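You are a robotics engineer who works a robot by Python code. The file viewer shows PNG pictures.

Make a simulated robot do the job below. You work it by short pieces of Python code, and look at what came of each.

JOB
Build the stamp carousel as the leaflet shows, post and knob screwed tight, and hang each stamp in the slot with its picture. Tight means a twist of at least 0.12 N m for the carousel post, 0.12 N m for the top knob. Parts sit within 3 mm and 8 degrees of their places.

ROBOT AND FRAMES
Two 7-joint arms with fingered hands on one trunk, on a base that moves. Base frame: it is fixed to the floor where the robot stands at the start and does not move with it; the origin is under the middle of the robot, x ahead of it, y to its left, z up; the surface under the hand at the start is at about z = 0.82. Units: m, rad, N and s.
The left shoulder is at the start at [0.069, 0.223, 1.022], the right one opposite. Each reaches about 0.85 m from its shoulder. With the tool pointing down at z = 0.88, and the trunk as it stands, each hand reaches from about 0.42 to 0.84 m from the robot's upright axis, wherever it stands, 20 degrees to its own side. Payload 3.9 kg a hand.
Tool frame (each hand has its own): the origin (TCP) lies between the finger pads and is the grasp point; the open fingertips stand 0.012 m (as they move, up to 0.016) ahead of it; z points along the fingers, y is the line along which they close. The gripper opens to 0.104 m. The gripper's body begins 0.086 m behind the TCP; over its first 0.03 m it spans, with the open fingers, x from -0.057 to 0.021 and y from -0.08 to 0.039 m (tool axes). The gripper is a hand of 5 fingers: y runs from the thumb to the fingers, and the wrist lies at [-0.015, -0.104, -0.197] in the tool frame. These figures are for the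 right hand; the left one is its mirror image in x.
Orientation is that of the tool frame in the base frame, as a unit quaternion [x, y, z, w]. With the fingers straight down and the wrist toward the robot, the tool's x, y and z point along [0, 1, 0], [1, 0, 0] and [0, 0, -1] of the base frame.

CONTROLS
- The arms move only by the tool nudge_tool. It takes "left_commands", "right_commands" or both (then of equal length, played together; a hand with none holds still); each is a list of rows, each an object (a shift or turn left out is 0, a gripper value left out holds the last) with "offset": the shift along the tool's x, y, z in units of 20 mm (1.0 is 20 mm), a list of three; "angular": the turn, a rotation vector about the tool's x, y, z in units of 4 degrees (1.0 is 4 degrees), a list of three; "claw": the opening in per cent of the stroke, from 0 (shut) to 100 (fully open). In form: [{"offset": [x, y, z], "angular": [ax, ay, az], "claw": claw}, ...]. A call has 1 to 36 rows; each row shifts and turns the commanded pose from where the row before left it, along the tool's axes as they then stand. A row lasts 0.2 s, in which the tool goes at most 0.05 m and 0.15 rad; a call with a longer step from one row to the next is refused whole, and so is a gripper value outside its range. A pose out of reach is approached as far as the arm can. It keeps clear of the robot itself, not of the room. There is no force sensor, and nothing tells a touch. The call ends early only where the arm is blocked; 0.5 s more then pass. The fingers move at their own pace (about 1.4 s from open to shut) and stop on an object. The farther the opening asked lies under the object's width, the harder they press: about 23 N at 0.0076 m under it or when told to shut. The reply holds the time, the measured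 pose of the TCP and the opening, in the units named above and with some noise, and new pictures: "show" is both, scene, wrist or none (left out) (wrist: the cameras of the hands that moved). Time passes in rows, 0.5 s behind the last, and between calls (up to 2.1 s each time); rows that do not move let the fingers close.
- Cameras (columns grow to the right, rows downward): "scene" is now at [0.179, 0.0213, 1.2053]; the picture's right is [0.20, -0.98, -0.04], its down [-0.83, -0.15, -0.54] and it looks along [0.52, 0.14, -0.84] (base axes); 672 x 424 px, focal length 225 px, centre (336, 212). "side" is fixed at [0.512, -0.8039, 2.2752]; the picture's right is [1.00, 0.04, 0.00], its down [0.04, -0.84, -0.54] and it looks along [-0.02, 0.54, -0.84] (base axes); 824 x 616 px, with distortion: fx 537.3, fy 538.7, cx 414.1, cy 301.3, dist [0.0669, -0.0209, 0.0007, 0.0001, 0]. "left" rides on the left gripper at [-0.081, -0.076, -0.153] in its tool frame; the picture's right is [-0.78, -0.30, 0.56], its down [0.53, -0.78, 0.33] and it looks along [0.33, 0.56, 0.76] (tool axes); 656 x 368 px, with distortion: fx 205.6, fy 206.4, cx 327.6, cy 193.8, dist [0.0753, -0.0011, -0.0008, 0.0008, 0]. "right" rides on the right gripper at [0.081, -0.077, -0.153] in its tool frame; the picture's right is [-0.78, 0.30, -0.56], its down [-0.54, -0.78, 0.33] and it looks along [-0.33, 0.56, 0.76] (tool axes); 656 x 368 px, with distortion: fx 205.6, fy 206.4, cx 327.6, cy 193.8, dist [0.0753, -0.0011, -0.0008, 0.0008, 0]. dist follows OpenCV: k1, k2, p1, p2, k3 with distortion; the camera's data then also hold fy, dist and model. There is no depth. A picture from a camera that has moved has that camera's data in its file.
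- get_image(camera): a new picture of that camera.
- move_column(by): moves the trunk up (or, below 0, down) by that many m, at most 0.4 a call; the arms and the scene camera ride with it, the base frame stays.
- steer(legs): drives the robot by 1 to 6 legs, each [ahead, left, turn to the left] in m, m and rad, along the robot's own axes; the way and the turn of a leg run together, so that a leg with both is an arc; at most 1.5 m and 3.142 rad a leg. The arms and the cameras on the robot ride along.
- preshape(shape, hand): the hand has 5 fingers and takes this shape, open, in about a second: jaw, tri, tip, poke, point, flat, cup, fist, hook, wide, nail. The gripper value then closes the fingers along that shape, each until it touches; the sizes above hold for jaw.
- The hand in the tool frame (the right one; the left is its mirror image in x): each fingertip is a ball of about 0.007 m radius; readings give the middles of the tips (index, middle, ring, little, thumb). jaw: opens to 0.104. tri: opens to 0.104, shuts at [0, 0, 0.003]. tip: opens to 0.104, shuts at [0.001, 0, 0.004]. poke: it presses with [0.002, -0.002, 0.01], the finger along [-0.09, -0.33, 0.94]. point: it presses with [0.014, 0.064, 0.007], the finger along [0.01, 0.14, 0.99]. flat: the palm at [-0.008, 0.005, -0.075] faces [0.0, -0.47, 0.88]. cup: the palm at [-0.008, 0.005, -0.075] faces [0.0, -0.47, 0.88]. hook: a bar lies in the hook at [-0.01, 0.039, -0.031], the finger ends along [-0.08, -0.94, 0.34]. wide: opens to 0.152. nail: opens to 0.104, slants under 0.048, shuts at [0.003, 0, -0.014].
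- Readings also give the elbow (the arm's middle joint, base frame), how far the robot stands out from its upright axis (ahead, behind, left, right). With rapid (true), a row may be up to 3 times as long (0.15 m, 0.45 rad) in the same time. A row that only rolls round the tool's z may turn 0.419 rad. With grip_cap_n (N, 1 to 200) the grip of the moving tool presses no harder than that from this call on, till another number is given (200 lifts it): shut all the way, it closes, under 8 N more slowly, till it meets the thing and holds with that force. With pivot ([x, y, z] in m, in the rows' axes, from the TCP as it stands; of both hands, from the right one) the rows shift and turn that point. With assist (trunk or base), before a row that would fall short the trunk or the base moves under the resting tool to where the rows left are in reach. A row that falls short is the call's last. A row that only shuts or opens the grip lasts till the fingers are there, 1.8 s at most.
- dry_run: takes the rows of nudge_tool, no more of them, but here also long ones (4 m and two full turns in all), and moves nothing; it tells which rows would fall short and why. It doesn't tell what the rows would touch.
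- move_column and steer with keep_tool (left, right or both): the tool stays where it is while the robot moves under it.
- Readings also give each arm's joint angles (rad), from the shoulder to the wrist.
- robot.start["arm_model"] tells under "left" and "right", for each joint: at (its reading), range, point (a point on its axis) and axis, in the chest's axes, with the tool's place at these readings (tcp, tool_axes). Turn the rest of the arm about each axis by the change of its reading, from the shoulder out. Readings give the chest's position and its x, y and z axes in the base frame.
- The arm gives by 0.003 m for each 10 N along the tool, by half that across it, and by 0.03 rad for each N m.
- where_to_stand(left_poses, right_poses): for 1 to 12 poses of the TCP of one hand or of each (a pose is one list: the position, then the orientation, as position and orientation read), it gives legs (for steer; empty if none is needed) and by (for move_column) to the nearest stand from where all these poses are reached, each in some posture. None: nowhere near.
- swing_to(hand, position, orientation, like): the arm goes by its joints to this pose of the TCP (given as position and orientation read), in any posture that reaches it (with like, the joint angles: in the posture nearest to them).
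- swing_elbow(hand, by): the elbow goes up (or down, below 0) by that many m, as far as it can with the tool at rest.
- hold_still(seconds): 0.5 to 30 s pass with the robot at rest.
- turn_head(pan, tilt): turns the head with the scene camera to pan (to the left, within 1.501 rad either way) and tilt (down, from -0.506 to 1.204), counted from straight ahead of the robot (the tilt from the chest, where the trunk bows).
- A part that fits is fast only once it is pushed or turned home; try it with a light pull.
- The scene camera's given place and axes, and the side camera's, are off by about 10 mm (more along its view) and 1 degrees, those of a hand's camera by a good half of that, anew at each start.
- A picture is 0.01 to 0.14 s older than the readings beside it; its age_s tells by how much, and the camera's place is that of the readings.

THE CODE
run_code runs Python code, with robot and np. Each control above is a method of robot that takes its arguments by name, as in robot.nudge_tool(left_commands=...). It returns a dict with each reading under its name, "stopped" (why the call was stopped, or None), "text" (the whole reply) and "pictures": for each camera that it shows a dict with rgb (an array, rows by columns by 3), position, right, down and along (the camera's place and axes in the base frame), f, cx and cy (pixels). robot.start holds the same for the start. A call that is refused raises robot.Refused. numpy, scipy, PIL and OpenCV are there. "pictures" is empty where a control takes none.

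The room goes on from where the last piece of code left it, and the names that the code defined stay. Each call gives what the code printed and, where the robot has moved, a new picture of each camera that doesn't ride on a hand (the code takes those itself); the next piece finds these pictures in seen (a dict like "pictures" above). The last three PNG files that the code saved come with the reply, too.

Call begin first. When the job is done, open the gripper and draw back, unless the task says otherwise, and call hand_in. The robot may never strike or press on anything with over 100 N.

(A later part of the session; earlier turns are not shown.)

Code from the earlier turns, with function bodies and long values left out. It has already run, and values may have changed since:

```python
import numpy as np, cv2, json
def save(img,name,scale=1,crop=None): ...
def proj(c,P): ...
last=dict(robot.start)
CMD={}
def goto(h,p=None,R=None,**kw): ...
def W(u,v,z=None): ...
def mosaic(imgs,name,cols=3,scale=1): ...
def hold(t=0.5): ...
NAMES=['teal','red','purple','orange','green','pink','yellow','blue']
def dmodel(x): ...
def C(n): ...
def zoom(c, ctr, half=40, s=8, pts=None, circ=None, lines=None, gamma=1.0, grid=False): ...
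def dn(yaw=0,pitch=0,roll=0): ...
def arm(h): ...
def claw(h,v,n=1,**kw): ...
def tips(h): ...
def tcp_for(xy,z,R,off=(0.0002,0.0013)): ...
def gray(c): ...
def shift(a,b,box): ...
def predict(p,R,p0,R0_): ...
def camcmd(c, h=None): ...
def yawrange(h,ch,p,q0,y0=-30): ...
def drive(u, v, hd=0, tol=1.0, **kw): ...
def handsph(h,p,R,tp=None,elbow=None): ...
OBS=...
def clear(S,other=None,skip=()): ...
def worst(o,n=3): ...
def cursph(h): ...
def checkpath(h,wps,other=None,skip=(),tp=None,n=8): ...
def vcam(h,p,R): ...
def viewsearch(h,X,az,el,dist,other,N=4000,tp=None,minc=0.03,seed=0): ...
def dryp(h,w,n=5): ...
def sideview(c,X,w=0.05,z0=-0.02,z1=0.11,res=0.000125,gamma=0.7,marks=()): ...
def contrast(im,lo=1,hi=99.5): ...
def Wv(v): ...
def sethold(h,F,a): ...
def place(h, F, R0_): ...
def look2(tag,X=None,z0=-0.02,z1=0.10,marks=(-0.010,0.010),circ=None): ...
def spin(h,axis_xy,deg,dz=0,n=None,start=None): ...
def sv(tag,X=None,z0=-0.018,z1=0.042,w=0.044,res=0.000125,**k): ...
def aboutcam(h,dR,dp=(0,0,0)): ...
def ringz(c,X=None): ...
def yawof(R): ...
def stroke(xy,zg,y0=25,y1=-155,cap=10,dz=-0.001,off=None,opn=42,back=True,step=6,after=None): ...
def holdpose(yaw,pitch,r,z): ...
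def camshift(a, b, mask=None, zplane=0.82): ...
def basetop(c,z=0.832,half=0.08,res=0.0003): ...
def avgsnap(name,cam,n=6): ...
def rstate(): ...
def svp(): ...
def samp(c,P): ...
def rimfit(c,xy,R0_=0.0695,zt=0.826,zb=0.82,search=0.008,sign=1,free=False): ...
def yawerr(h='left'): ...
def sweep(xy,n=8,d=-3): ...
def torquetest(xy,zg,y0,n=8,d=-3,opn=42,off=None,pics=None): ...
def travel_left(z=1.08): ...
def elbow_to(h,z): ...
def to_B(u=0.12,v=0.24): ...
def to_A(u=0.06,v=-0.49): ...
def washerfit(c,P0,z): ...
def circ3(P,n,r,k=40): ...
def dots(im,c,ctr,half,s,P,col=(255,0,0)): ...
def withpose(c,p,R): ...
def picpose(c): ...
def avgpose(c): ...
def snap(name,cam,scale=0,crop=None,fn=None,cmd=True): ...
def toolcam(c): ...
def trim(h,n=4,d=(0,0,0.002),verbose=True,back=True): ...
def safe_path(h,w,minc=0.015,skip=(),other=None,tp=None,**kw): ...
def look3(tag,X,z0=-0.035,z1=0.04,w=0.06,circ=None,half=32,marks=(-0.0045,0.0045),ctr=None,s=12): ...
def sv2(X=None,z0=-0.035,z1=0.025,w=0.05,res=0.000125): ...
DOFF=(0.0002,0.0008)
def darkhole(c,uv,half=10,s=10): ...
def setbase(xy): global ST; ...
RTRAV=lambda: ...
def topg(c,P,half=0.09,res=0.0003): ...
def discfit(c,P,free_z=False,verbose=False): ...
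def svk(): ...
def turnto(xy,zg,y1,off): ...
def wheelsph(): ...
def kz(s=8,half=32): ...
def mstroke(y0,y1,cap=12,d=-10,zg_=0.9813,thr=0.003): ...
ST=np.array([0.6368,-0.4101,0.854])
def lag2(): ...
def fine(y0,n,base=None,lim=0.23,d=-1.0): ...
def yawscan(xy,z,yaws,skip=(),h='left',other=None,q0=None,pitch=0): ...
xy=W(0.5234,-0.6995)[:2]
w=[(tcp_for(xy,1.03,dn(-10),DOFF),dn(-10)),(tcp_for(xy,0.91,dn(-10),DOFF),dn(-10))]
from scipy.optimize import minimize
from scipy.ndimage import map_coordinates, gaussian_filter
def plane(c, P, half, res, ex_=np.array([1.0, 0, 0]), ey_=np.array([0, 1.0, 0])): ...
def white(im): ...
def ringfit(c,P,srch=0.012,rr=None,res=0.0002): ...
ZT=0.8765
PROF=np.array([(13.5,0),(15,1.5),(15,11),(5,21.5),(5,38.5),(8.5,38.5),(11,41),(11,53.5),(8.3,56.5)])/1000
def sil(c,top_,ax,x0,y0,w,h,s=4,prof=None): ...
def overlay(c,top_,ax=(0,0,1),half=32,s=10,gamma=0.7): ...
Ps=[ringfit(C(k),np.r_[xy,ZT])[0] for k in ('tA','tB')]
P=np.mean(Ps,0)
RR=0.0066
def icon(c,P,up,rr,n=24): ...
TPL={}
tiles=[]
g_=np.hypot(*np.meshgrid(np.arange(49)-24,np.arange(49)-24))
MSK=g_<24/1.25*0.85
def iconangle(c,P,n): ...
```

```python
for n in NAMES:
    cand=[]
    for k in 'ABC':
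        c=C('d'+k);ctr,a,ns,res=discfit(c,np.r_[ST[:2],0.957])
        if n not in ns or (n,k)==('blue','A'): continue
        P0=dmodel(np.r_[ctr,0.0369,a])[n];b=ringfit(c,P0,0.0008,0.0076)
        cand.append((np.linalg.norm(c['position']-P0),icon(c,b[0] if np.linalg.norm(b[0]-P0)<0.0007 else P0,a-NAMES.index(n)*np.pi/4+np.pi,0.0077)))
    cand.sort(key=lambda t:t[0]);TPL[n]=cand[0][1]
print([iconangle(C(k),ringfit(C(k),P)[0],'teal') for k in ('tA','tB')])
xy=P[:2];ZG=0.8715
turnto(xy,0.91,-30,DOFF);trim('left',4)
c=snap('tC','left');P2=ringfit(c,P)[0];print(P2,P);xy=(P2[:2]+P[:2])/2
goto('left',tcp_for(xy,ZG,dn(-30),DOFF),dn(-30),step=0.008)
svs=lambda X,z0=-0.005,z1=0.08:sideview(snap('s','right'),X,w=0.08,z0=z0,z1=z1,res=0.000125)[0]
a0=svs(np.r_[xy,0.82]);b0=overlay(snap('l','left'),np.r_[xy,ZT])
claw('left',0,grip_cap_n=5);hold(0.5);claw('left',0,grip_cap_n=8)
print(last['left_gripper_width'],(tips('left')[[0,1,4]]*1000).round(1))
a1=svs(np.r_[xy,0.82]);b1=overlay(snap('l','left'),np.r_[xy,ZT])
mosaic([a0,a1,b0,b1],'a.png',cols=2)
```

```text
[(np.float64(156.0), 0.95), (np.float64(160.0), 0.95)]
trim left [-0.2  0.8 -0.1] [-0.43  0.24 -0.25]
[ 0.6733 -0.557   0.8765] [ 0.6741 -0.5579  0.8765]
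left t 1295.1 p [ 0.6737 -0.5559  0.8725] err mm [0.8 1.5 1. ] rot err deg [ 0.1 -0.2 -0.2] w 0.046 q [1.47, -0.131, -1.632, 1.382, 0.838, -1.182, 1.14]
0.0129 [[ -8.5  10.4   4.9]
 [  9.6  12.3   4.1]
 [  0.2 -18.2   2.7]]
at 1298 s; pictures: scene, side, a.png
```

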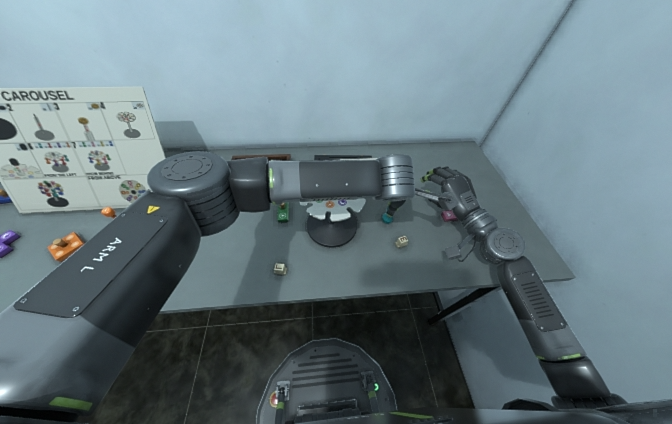

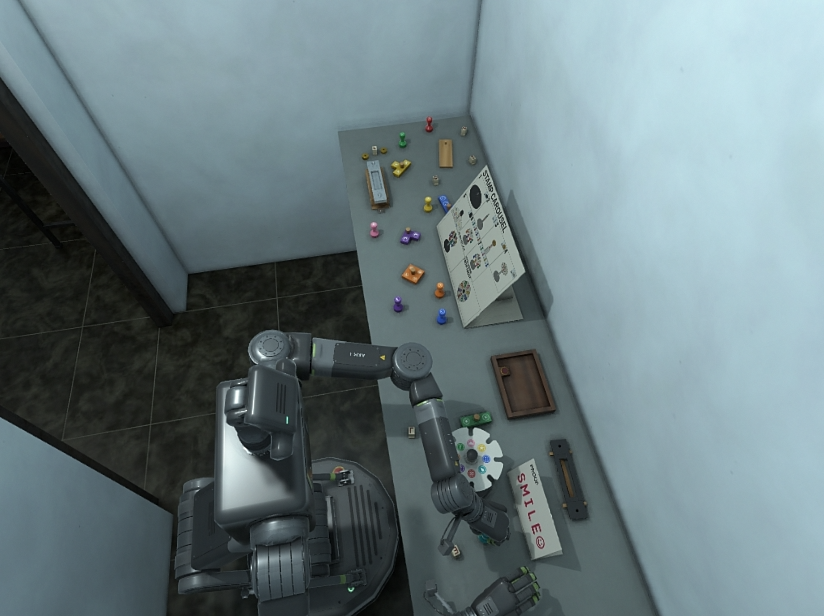

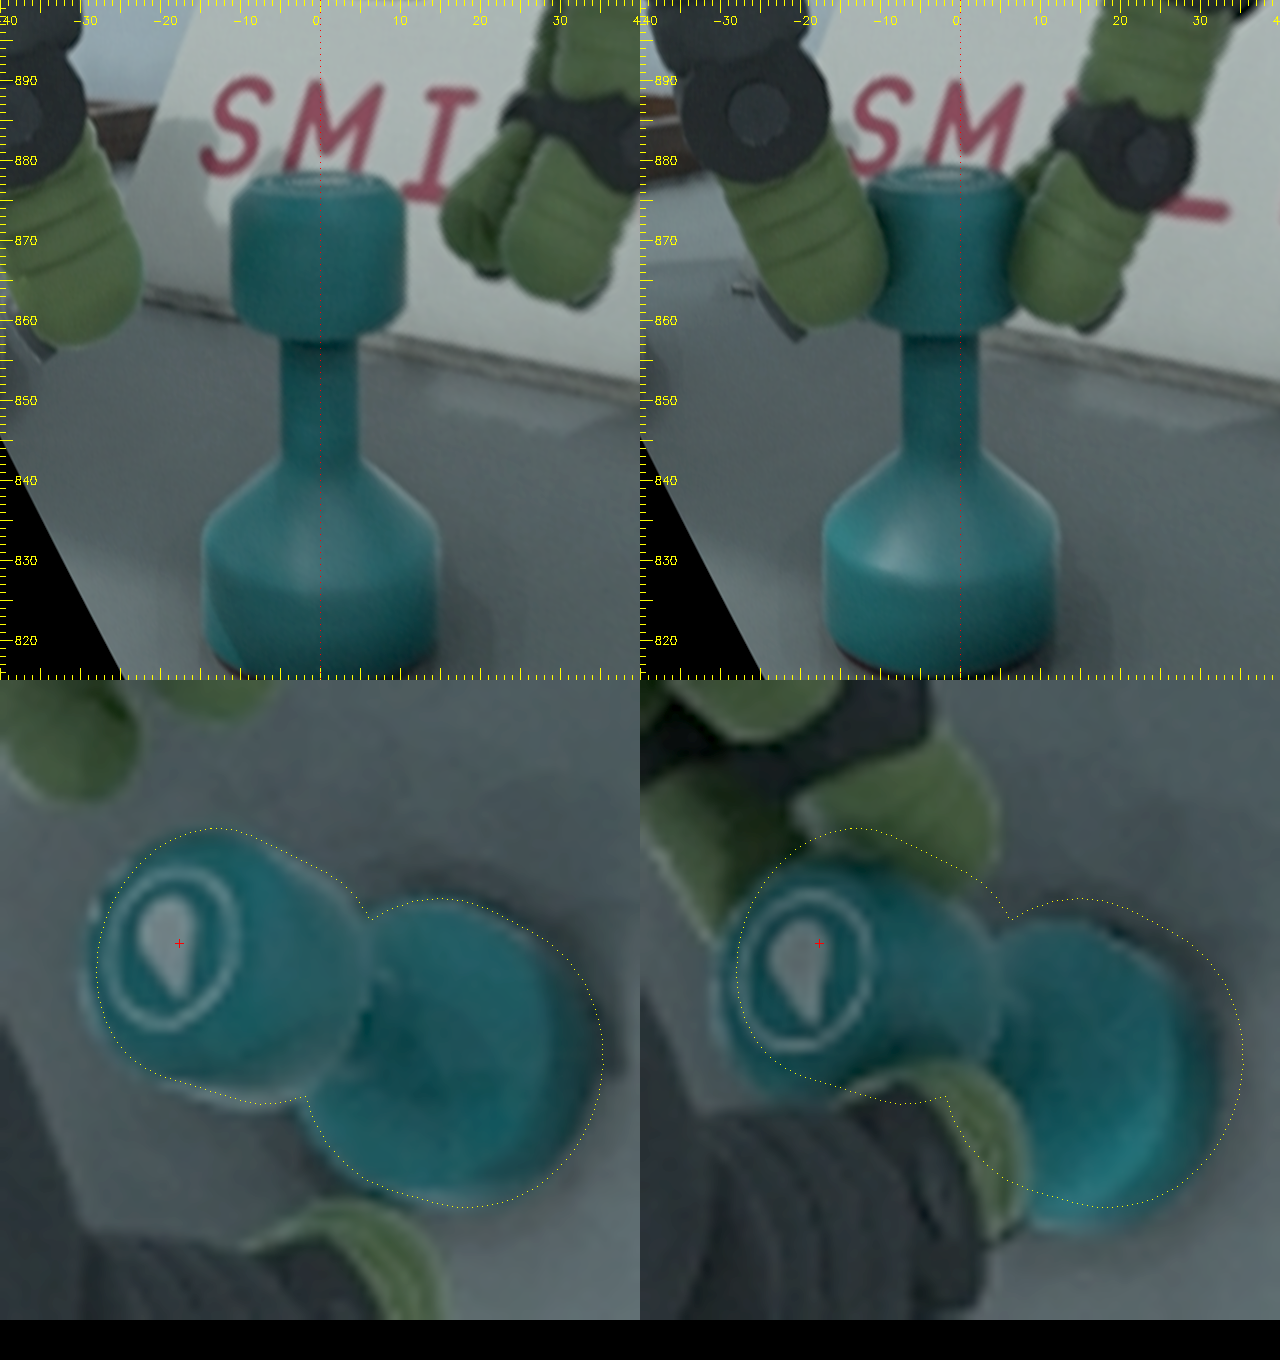

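```python
goto('left',CMD['left'][0]+[0,0,0.03],None,step=0.008)
def chroma(rgb):
    f=rgb.astype(np.float32)+4;return f/f.mean(-1,keepdims=True)
def footfit(c,top_,name,s=4,show=False):
    # c: camera (any frame with z up); fit the tilt about the top centre from the foot's outline
    top_=np.array(top_);u=proj(c,top_-[0,0,0.045]);half=26;x0,y0=int(round(u[0]))-half,int(round(u[1]))-half
    crop=c['rgb'][y0:y0+2*half,x0:x0+2*half];ch=chroma(crop)
    cf=proj(c,top_-[0,0,0.043])-[x0,y0];hd=proj(c,top_-[0,0,0.008])-[x0,y0];d=(cf-hd)/np.linalg.norm(cf-hd)
    Yg,Xg=np.mgrid[:2*half,:2*half];rel=np.stack([Xg-cf[0],Yg-cf[1]],-1);rad=np.linalg.norm(rel,axis=-1);al=rel@d
    fg=np.median(ch[(rad<9)&(al>1)],0);bg=np.median(ch[(rad>21)&(rad<25)&(al>5)],0)
    obs=np.clip((ch-bg)@(fg-bg)/((fg-bg)@(fg-bg)),0,1);obs=np.clip((obs-0.15)/0.5,0,1)
    wt=(al>-2)&(rad<23)&~((Xg+x0<355)&(Yg+y0>232))
    def rend(x):
        M=sil(c,top_,[x[0],x[1],1],x0,y0,2*half,2*half,s,prof=PROF*[x[2],1]).astype(np.float32)/255
        return gaussian_filter(cv2.resize(M,(2*half,2*half),interpolation=cv2.INTER_AREA),0.7)
    ob=gaussian_filter(obs,0.5)
    r=minimize(lambda x:(((rend(x)-ob)[wt])**2).sum()+300*(x[2]-0.97)**2,[0,0,0.97],method='Nelder-Mead',options=dict(initial_simplex=np.array([[0,0,0.97],[0.04,0,0.97],[0,0.04,0.97],[0,0,1.01]]),xatol=1e-3,fatol=1e-2))
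    ax=np.r_[r.x[:2],1];ax/=np.linalg.norm(ax)
    return ax,round(r.x[2],3),round(r.fun,1)
print('on table',[ (np.degrees(a[:2]).round(1),b,f) for a,b,f in [footfit(C(k),ringfit(C(k),P)[0],'teal') for k in ('tA','tB','tC')]])
def inhand(name,dz):
    c=snap('h','left');p,R=CMD['left'];P0=p+R@np.array([0.0002,-0.0015,0])+[0,0,dz]
    Pt,sc=ringfit(c,P0,0.005);ax,k,f=footfit(c,Pt,name);a,s=iconangle(c,Pt,name)
    print(name,'top in tool',((Pt-p)@R*1000).round(1),'ring',round(sc,2),'tilt tool',np.degrees((ax@R)[:2]).round(1),k,f,'icon',a,s,'w',last['left_gripper_width'])
    return c,Pt,ax,a
c,Pt,ax,a=inhand('teal',0.005)
mosaic([overlay(c,Pt,ax),svs(np.r_[Pt[:2],0.85],-0.012,0.068)],'a.png',cols=2)
```

```text
left t 1299.3 p [ 0.6736 -0.5568  0.9029] err mm [0.7 0.6 1.4] rot err deg [ 0.1 -0.2 -0.2] w 0.0129 q [1.511, -0.129, -1.587, 1.4, 0.878, -1.229, 1.117]
on table [(array([-0.5, -0.4]), np.float64(1.014), np.float64(2.0)), (array([-0.5, -0.1]), np.float64(1.007), np.float64(2.2)), (array([-0.3, -0.1]), np.float64(1.002), np.float64(1.9))]
teal top in tool [ 2.4 -0.6 -5. ] ring 0.68 tilt tool [-1.2  0.2] 0.968 1.3 icon 156.0 0.94 w 0.0129
at 1299 s; pictures: scene, side, a.png
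```

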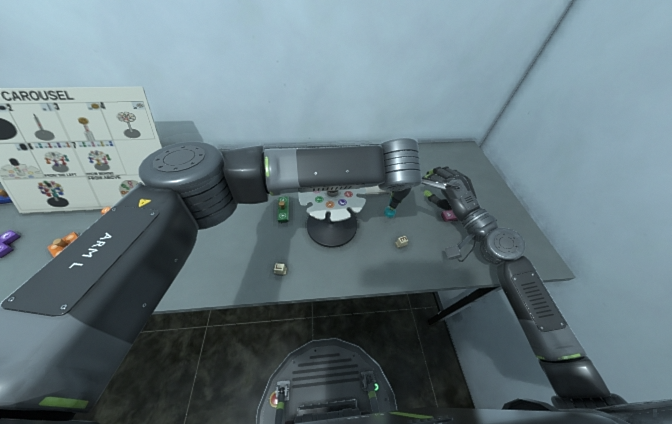

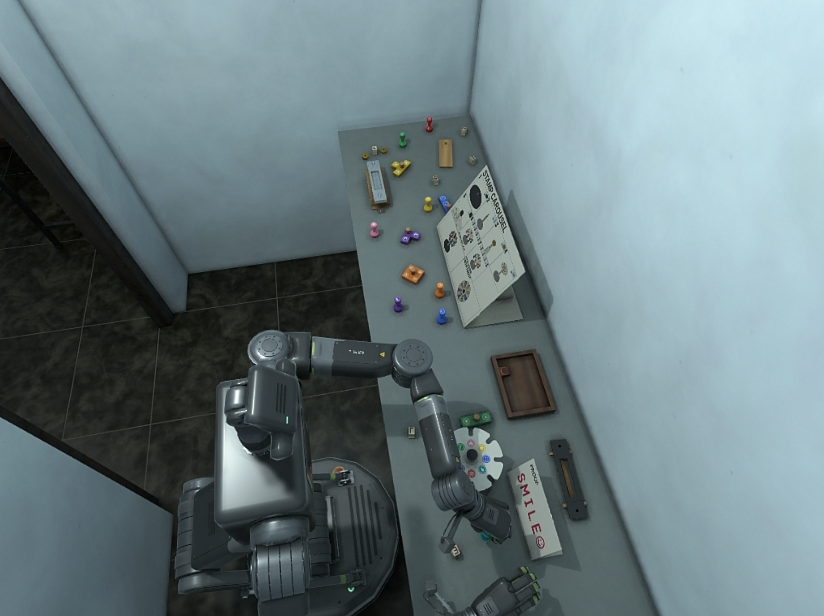

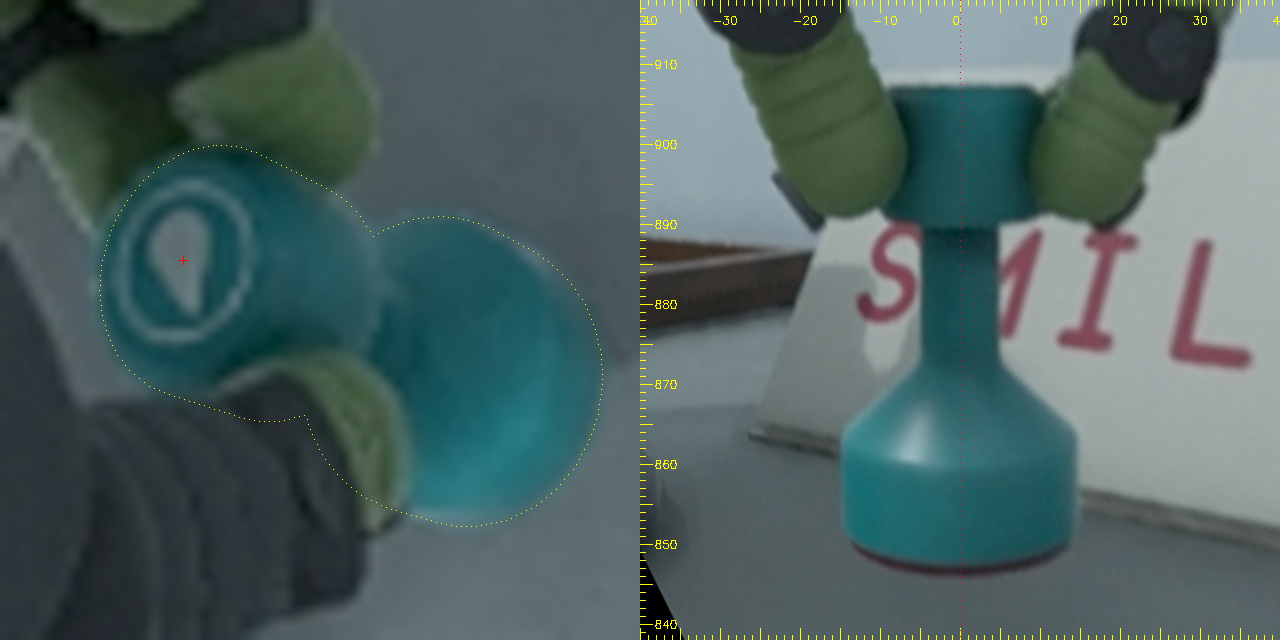

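```python
p,R=CMD['left'];HS=dict(name='teal',top=(Pt-p)@R,ax=ax@R,up=a-(yawof(R)))
DC=np.r_[0.6312,-0.4011,0.957];DA=-0.788
def slotdir(name,a=None):
    a=(DA if a is None else a)-NAMES.index(name)*np.pi/4;return np.array([np.cos(a),np.sin(a),0])
HH=0.018 # head height
def spose(r,gap,yaw,lat=0):
    # tool pose with the held stamp's neck at radius r of its slot and the head's underside 'gap' above the disc
    d=slotdir(HS['name']);e=np.array([-d[1],d[0],0]);R=dn(yaw)
    f=HS['top']-HS['ax']*(HH+0.003)
    F=DC+d*r+e*lat+[0,0,gap-0.003]
    return F-R@f,R
def wantyaw():
    y=(np.degrees(DA)+135-HS['up']+180)%360-180;return y-360 if y>110 else y
yp=wantyaw();print('place yaw',yp)
other=np.concatenate([handsph('left',*spose(r,0.003,yp)) for r in (0.06,0.08,0.11)]+[wheelsph()])
Xs=DC+slotdir('teal')*0.075
OBS.pop('teal',None)
for az in (195,215):
    print(az);o=viewsearch('right',Xs,az,3,0.19,other,N=2500,minc=0.03)
print(last['right_joint angles'])
```

```text
place yaw -96.14907425630886
195
[ 0.54  -0.755  0.954] [-14.  56.  -1.] [ 194.12    4.83    0.16 -214.49 -106.1 ] [('other', 0.043), ('wheel', 0.046)] [ 0.2  0.7 -0.6  2.3  2.4  1.2 -1.9]
[ 0.552 -0.744  0.963] [-5. 58. -4.] [ 196.12    5.25    0.16 -188.63  -80.6 ] [('other', 0.05), ('wheel', 0.053)] [ 0.2  0.8 -0.6  2.3  2.4  1.  -1.9]
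[ 0.518 -0.748  0.982] [-19.  67.   7.] [ 191.67    4.34    0.19 -223.84  -43.48] [('other', 0.064), ('wheel', 0.068)] [-0.   0.6 -0.4  2.3  2.1  0.9 -1.8]
215
[ 0.593 -0.752  0.954] [ 6. 56. -1.] [ 214.12    4.83    0.16 -214.49 -106.1 ] [('card3', 0.032), ('other', 0.056)] [ 0.3  1.  -0.6  2.1  2.5  0.7 -1.6]
[ 0.571 -0.753  0.982] [ 1. 67.  7.] [ 211.67    4.34    0.19 -223.84  -43.48] [('card3', 0.061), ('other', 0.061)] [ 0.1  0.8 -0.3  2.2  2.2  0.5 -1.5]
[ 0.558 -0.769  0.973] [ 9. 62. -5.] [ 212.76    3.59    0.2  -217.6   -84.9 ] [('card3', 0.072), ('other', 0.078)] [ 0.   1.  -0.4  2.2  2.3  0.6 -1.5]
[-0.082, 0.63, 0.094, 1.885, 1.85, -0.251, -1.25]
at 1299 s; pictures: none, as the robot has not moved
```

```python
p,R=CMD['left']
w=[(np.r_[p[:2],0.975],R),(np.r_[p[:2],0.975],dn(-63)),(np.r_[p[:2],0.975],dn(yp)),spose(0.105,0.004,yp)]
safe_path('left',w,minc=0.01,skip=('wheel',),other=np.r_[cursph('right')],step=0.015,astep=0.1);trim('left')
w=[(W(0.565,-0.80,0.975),dn(20,60,-6)),(W(0.558,-0.769,0.973),dn(9,62,-5))]
safe_path('right',w,minc=0.025,step=0.02,astep=0.1);trim('right')
c,Pt,ax,a=inhand('teal',0.005);print(discfit(c,DC))
cr=snap('s','right')
save(cr,'b.png',2)
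mosaic([zoom(c,DC+slotdir('teal')*0.07,(60,45),7,pts=[DC+slotdir('teal')*r for r in (0.0555,0.061,0.08)],circ=[(DC,0.08)]),sideview(cr,np.r_[(DC+slotdir('teal')*0.085)[:2],0.95],w=0.10,z0=-0.04,z1=0.04,res=0.000125)[0]],'a.png',cols=2)
```

```text
check left [('stud', 0.055), ('other', 0.057), ('card2', 0.058), ('card3', 0.063)] ik 0.0001 q [ 1.51  0.01 -1.25  1.03  1.71 -1.28 -0.72]
every row is in reach
left t 1304.4 p [ 0.7028 -0.4775  0.974 ] err mm [ 0.3 -0.9  0. ] rot err deg [0.2 0.  0.1] w 0.0128 q [1.621, 0.026, -1.456, 1.028, 1.92, -1.164, -0.738]
trim left [0.7 0.5 0.4] [ 0.32 -0.03  0.1 ]
check right [('card3', 0.043), ('pinkT', 0.045), ('table', 0.047), ('dieE', 0.065)] ik 0.0001 q [ 0.08  1.06 -0.43  2.23  2.27  0.69 -1.45]
every row is in reach
right t 1309.0 p [ 0.7229 -0.6161  0.9719] err mm [-0.3  0.1 -1.1] rot err deg [ 0.2 -0.1 -0.5] w 0.0264 q [0.073, 1.059, -0.429, 2.227, 2.264, 0.693, -1.443]
trim right [-0.   0.  -0.2] [ 0.31 -0.2  -0.36]
teal top in tool [ 2.8 -1.1 -5. ] ring 0.78 tilt tool [-0.5 -0.2] 0.976 1.4 icon 90.0 0.95 w 0.0129
(array([ 0.6311, -0.4019,  0.957 ]), np.float64(-0.7893288197136847), ['blue', 'teal', 'red', 'purple', 'orange'], np.float64(0.4))
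at 1312 s; pictures: scene, side, b.png, a.png
```

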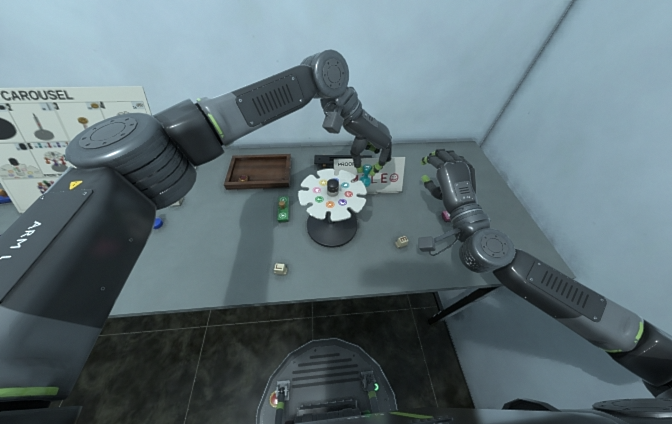

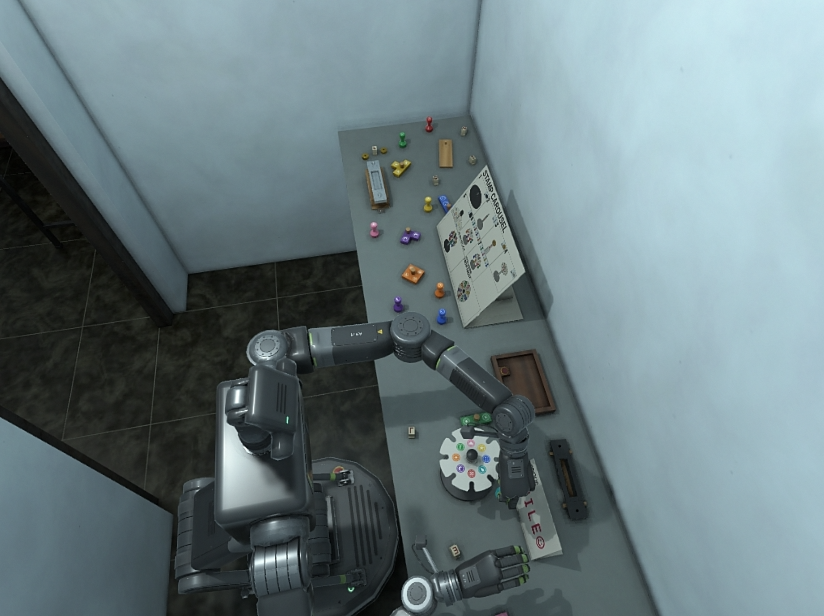

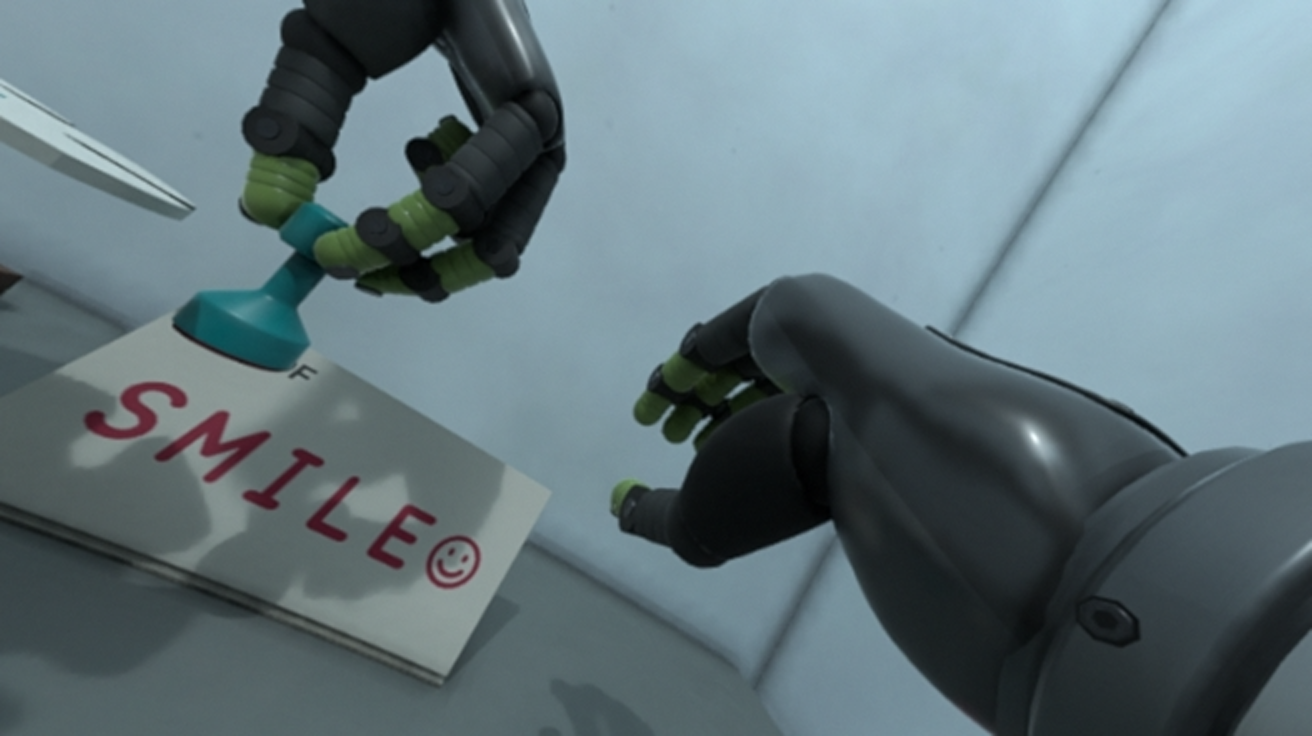

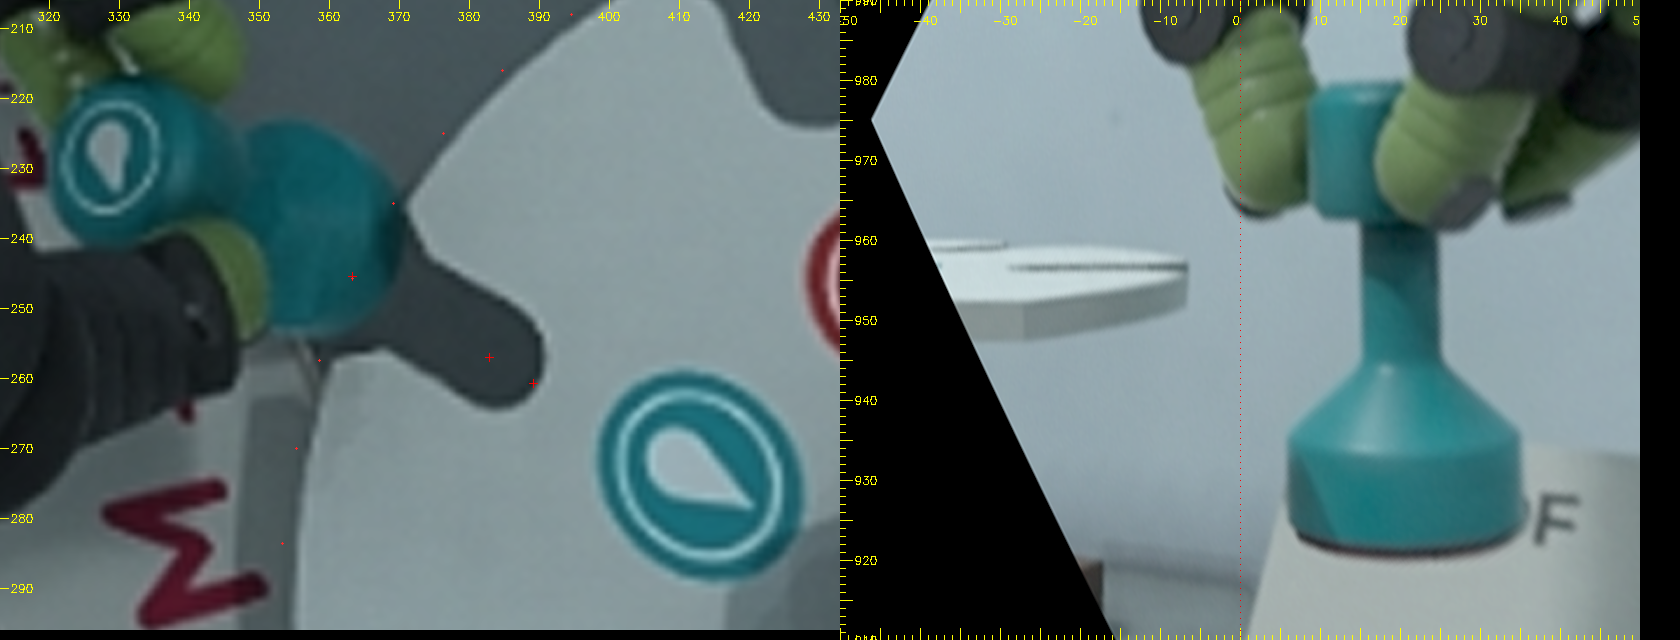

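```python
def updhand(c,Pt,ax,a):
    p,R=CMD['left'];HS.update(top=(Pt-p)@R,ax=ax@R)
updhand(c,Pt,ax,a);DC,DA,_,_=discfit(c,DC)
def both(r0=0.07):
    c=snap('l','left');cr=snap('s','right');d=slotdir(HS['name'])
    return [zoom(c,DC+d*0.06,(56,45),7,pts=[DC+d*0.06],circ=[(DC,0.0785)]),sideview(cr,np.r_[(DC+d*0.06)[:2],0.95],w=0.10,z0=-0.04,z1=0.04,res=0.000125)[0]]
goto('left',*spose(0.09,0.003,yp),step=0.006,verbose=False)
goto('left',*spose(0.074,0.003,yp),step=0.003)
ims=both();print(discfit(C('l'),DC))
goto('left',*spose(0.062,0.003,yp),step=0.002)
ims+=both();c,Pt,ax,a=inhand('teal',0.005);print(discfit(c,DC))
mosaic(ims,'a.png',cols=2)
```

```text
left t 1314.4 p [ 0.6802 -0.4565  0.9731] err mm [-0.3 -0.7  0.1] rot err deg [-0.2 -0.   0. ] w 0.0129 q [1.609, 0.138, -1.452, 1.208, 1.895, -1.141, -0.67]
(array([ 0.6313, -0.401 ,  0.957 ]), np.float64(-0.7888818753162798), ['blue', 'yellow', 'teal', 'pink', 'red', 'purple', 'green', 'orange'], np.float64(2.29))
left t 1315.9 p [ 0.6719 -0.4496  0.9732] err mm [-0.1 -2.3  0.2] rot err deg [-0.2 -0.   0. ] w 0.0129 q [1.606, 0.178, -1.45, 1.267, 1.888, -1.136, -0.649]
teal top in tool [ 2.8 -1.1 -5. ] ring 0.79 tilt tool [ 3.6 17. ] 0.977 26.5 icon 90.0 0.95 w 0.0129
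(array([ 0.6313, -0.4006,  0.957 ]), np.float64(-0.7983134629221667), ['blue', 'yellow', 'pink', 'red', 'green', 'purple', 'orange'], np.float64(0.23))
at 1316 s; pictures: scene, side, a.png
```

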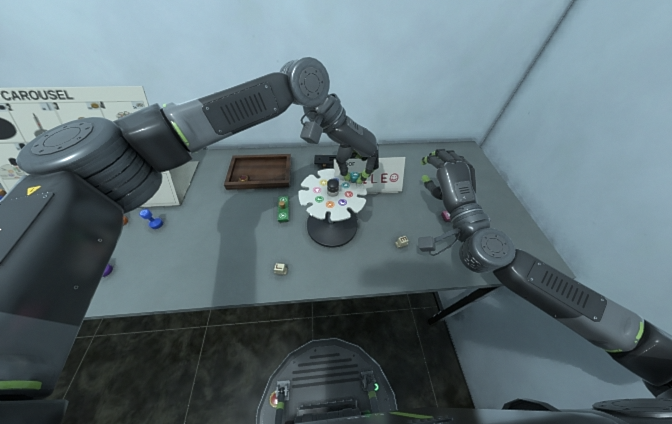

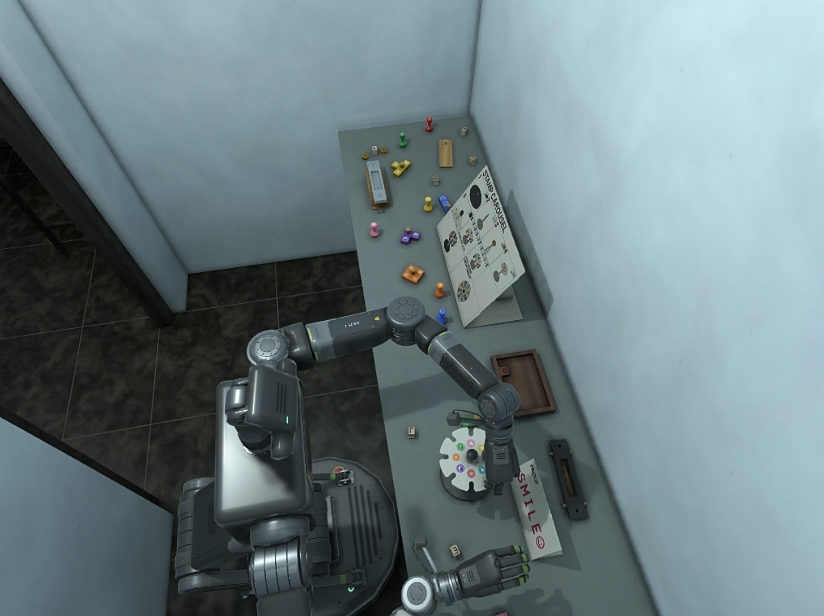

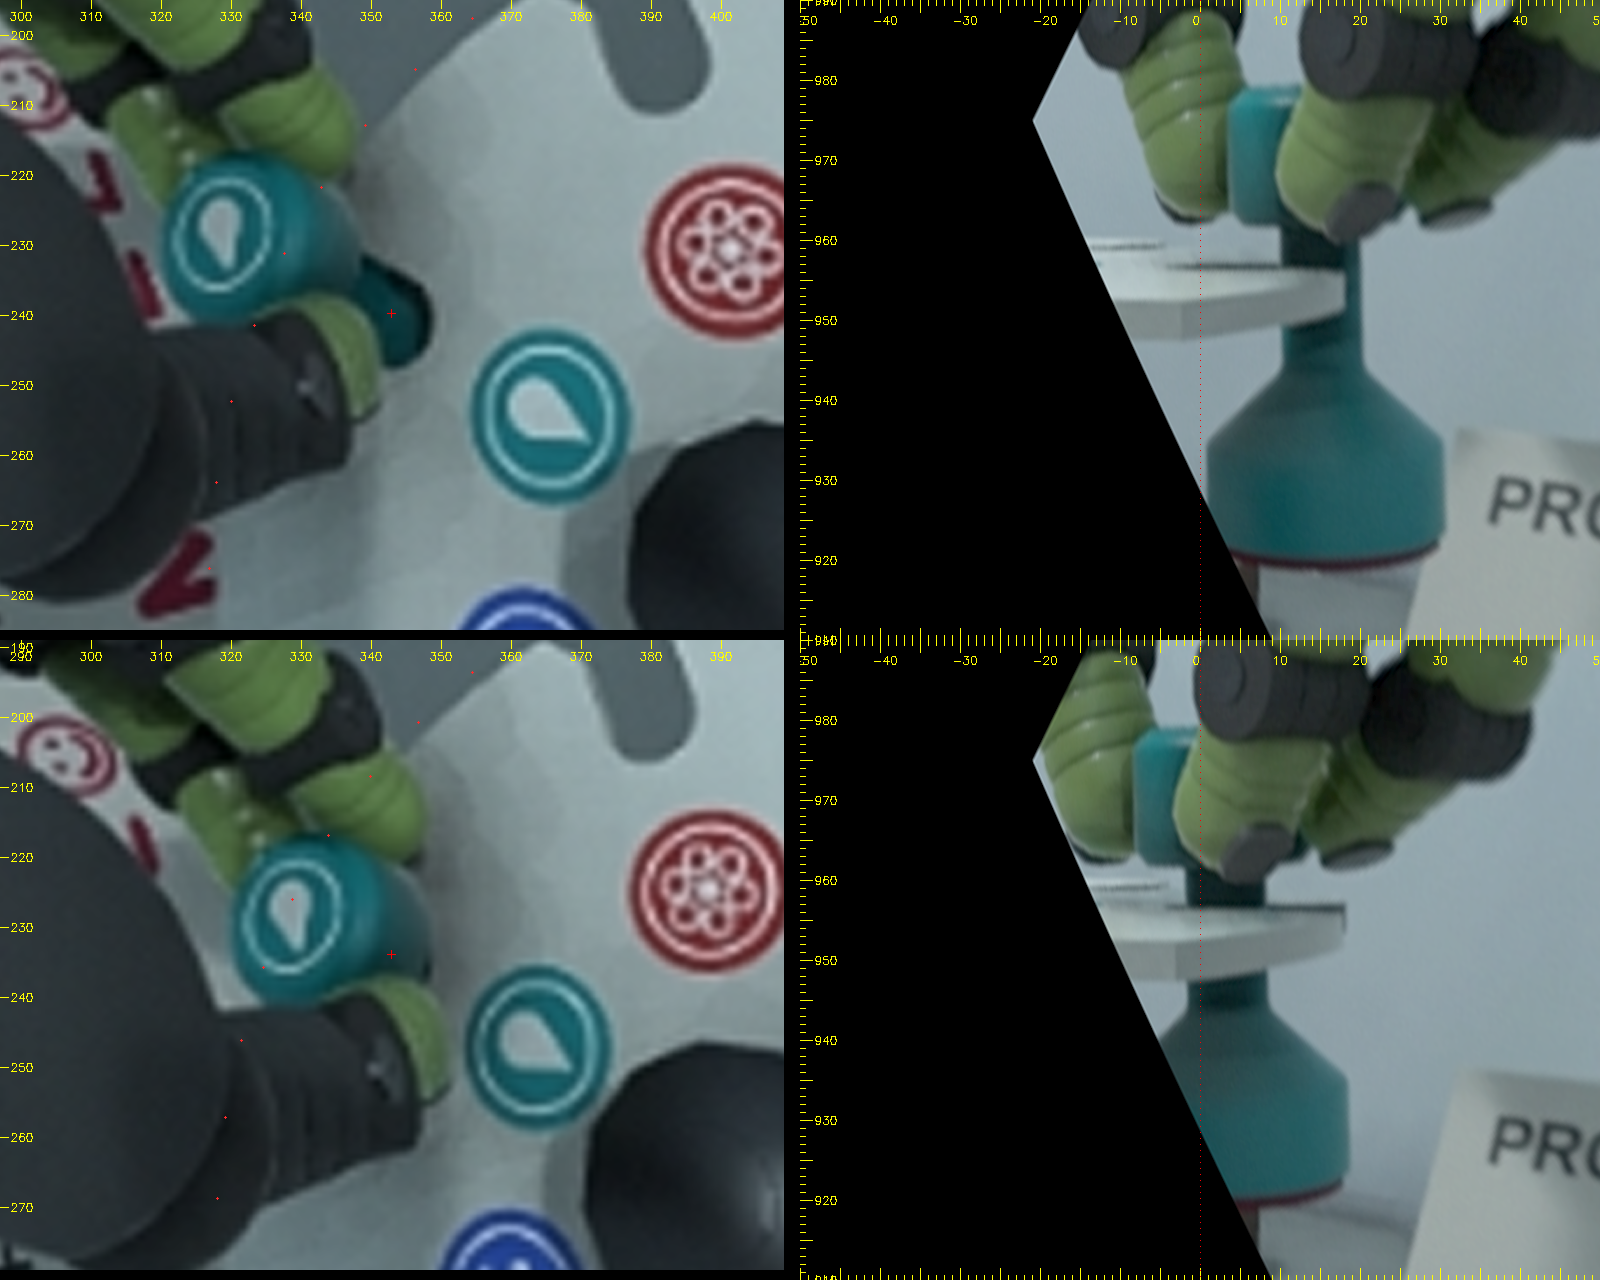

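```python
DC,DA,_,_=discfit(c,DC)
goto('left',*spose(0.0602,0.002,yp),step=0.0015,verbose=False)
goto('left',*spose(0.0602,-0.001,yp),step=0.0015)
ims=both()
claw('left',17);claw('left',26);print(last['left_gripper_width'],(tips('left')[[0,1,4]]*1000).round(1))
ims+=both()
mosaic(ims,'a.png',cols=2)
def hung(c,names,verbose=True):
    ctr,a,ns,res=discfit(c,DC);o={}
    for n in names:
        d=slotdir(n,a);e=np.array([-d[1],d[0],0]);Pt,sc=ringfit(c,ctr+d*0.0605+[0,0,HH],0.007);ia,s=iconangle(c,Pt,n)
        o[n]=((Pt-ctr)@d*1000,(Pt-ctr)@e*1000,(ia-np.degrees(a)-135+180)%360-180,sc,s)
        if verbose: print('  ',n,'r %.1f lat %.1f turn %.0f ring %.2f match %.2f'%o[n])
    if verbose: print('disc',ctr.round(4),round(a,3),len(ns),res)
    return o
hung(C('l'),['teal'])
```

```text
left t 1317.2 p [ 0.6706 -0.4461  0.9704] err mm [ 0.1 -1.   1.4] rot err deg [-0.2 -0.   0. ] w 0.0133 q [1.599, 0.187, -1.45, 1.278, 1.885, -1.134, -0.649]
0.026 [[ -8.9  20.3   4.1]
 [  8.9  20.2   3.8]
 [ -0.3 -22.3   3. ]]
   teal r 58.3 lat -0.0 turn -2 ring 0.67 match 0.96
disc [ 0.6308 -0.401   0.957 ] -0.793 7 0.64
at 1319 s; pictures: scene, side, a.png
```

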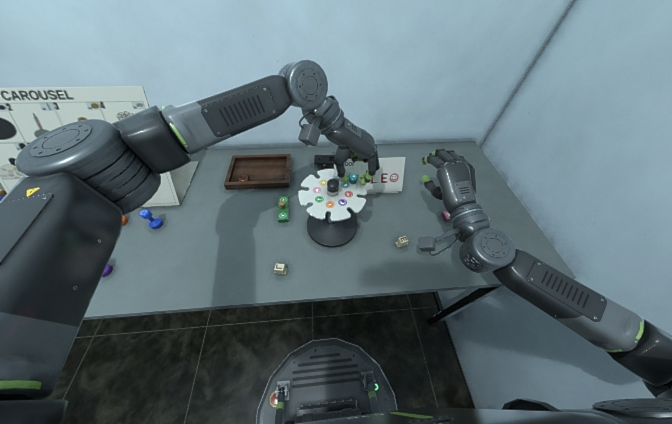

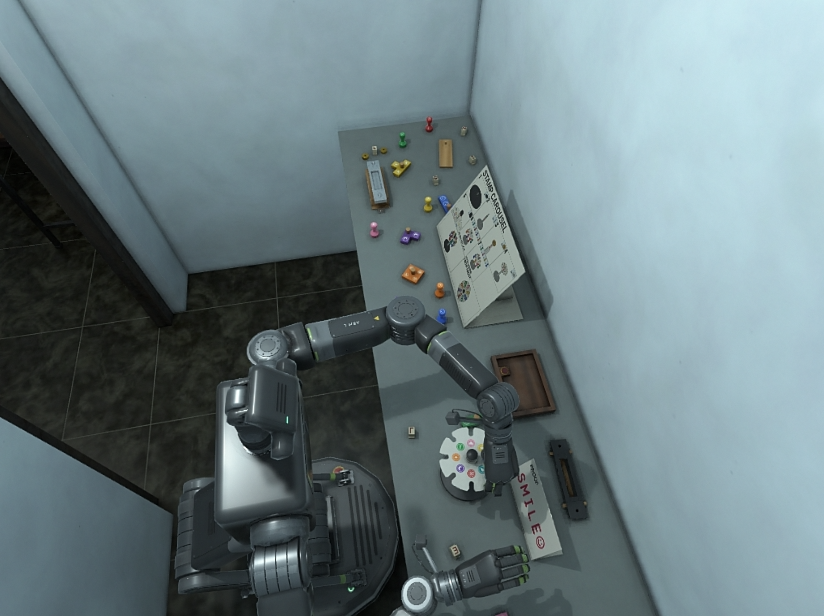

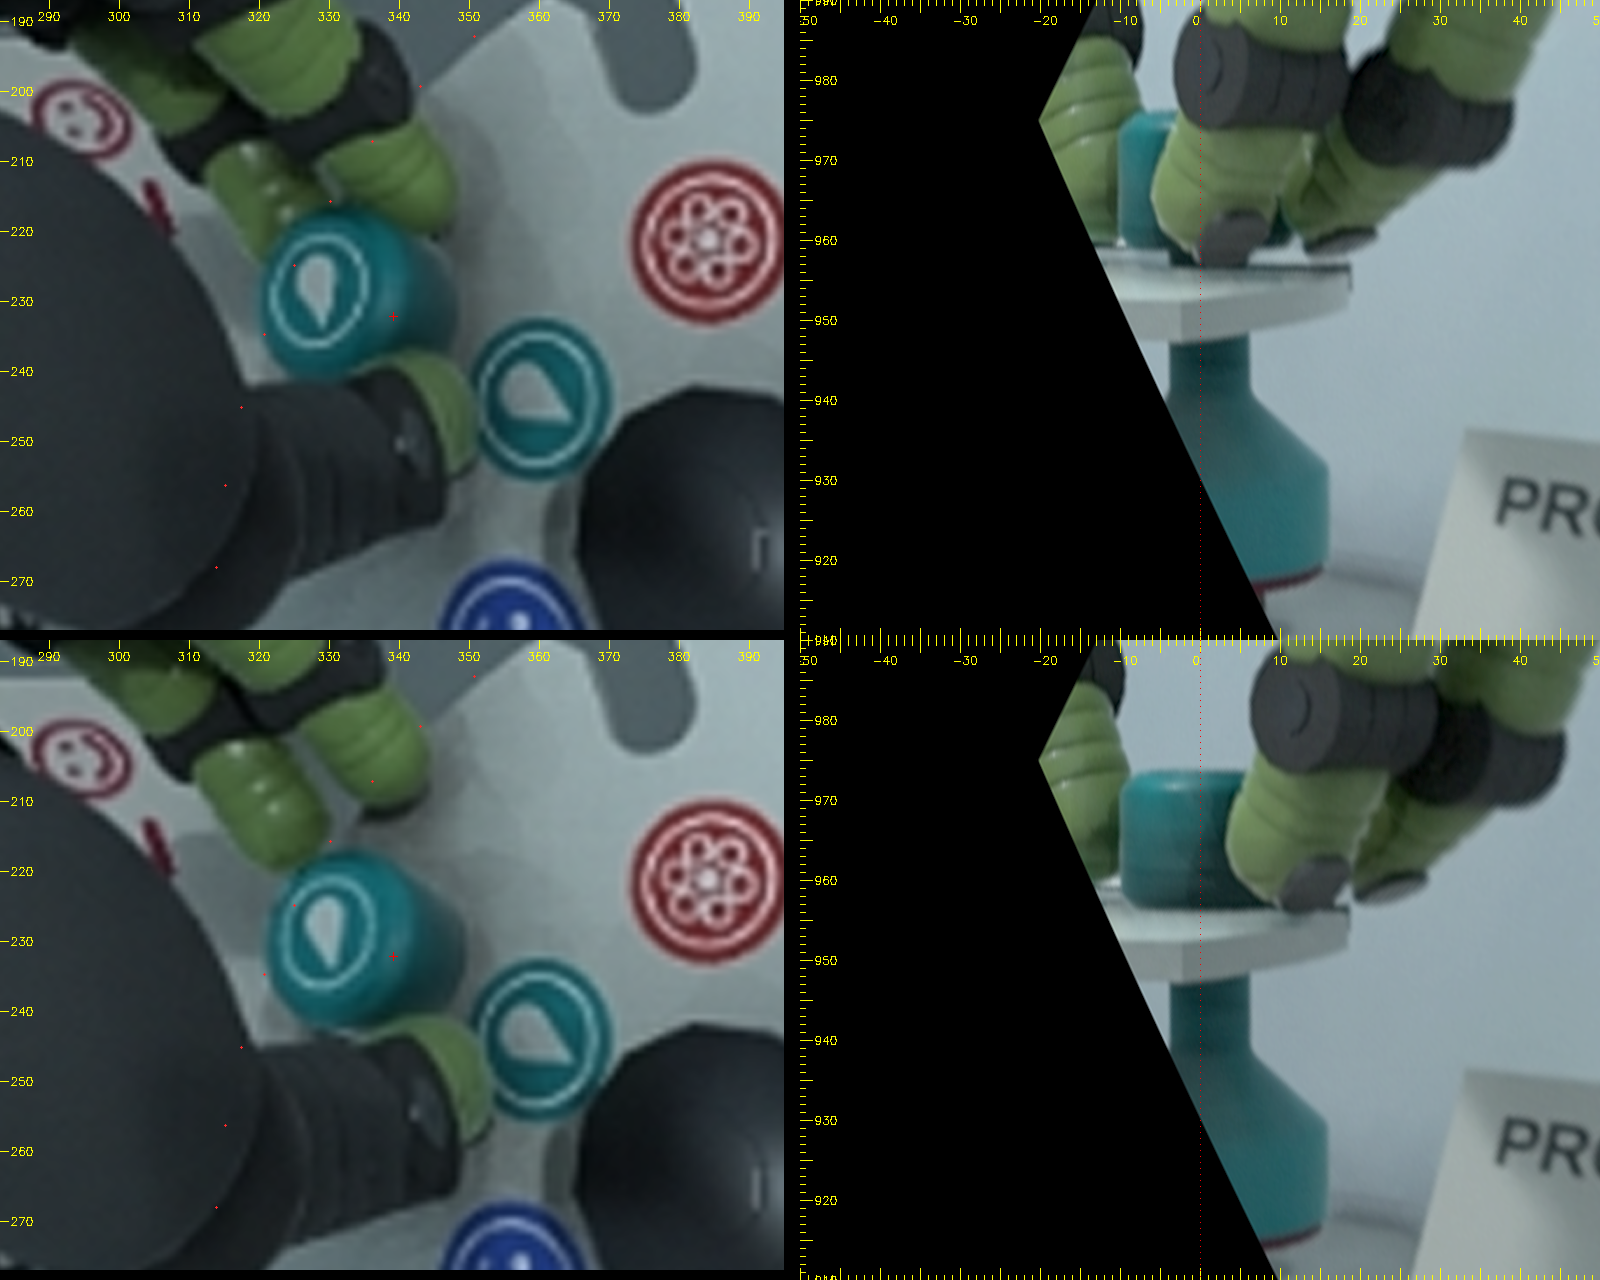

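```python
claw('left',32)
goto('left',CMD['left'][0]+[0,0,0.004],None,step=0.002,verbose=False)
goto('left',CMD['left'][0]+[0,0,0.04],None,step=0.008,verbose=False)
im=sideview(snap('s','right'),np.r_[(DC+slotdir('teal')*0.06)[:2],0.95],w=0.06,z0=-0.04,z1=0.04,res=0.0001)[0]
xy=(DC+slotdir('teal')*0.04)[:2];HV=[]
for yv in (-96,-135,-45,5):
    turnto(xy,1.015,yv,DOFF);c=snap('hv%d'%yv,'left');HV.append(c);hung(c,['teal'])
def hungz(cs,n):
    # height of the top that makes the views agree
    global HH
    h0=HH;out=[]
    for h in (0.015,0.016,0.017,0.018,0.019):
        HH=h;o=np.array([hung(c,[n],False)[n][:2] for c in cs]);out.append((h,o.mean(0).round(1).tolist(),o.std(0).round(2).tolist()))
    HH=h0;return out
for o in hungz(HV,'teal'): print(o)
mosaic([im,zoom(HV[3],DC,(80,66),6)],'a.png',cols=2)
```

```text
teal r 58.5 lat 0.1 turn -2 ring 0.60 match 0.96
disc [ 0.6321 -0.4002  0.957 ] -0.791 7 0.35
   teal r 58.7 lat 0.5 turn 0 ring 0.54 match 0.94
disc [ 0.6317 -0.4002  0.957 ] -0.788 8 0.32
   teal r 59.0 lat -0.6 turn 0 ring 0.59 match 0.95
disc [ 0.631  -0.4008  0.957 ] -0.786 6 0.33
   teal r 59.9 lat -0.5 turn -2 ring 0.63 match 0.96
disc [ 0.6323 -0.4007  0.957 ] -0.792 5 0.15
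(0.015, [60.2, 0.5], [0.31, 0.59])
(0.016, [59.8, 0.3], [0.04, 0.26])
(0.017, [59.4, 0.1], [0.24, 0.15])
(0.018, [59.0, -0.1], [0.52, 0.46])
(0.019, [58.6, -0.3], [0.8, 0.8])
at 1329 s; pictures: scene, side, a.png
```

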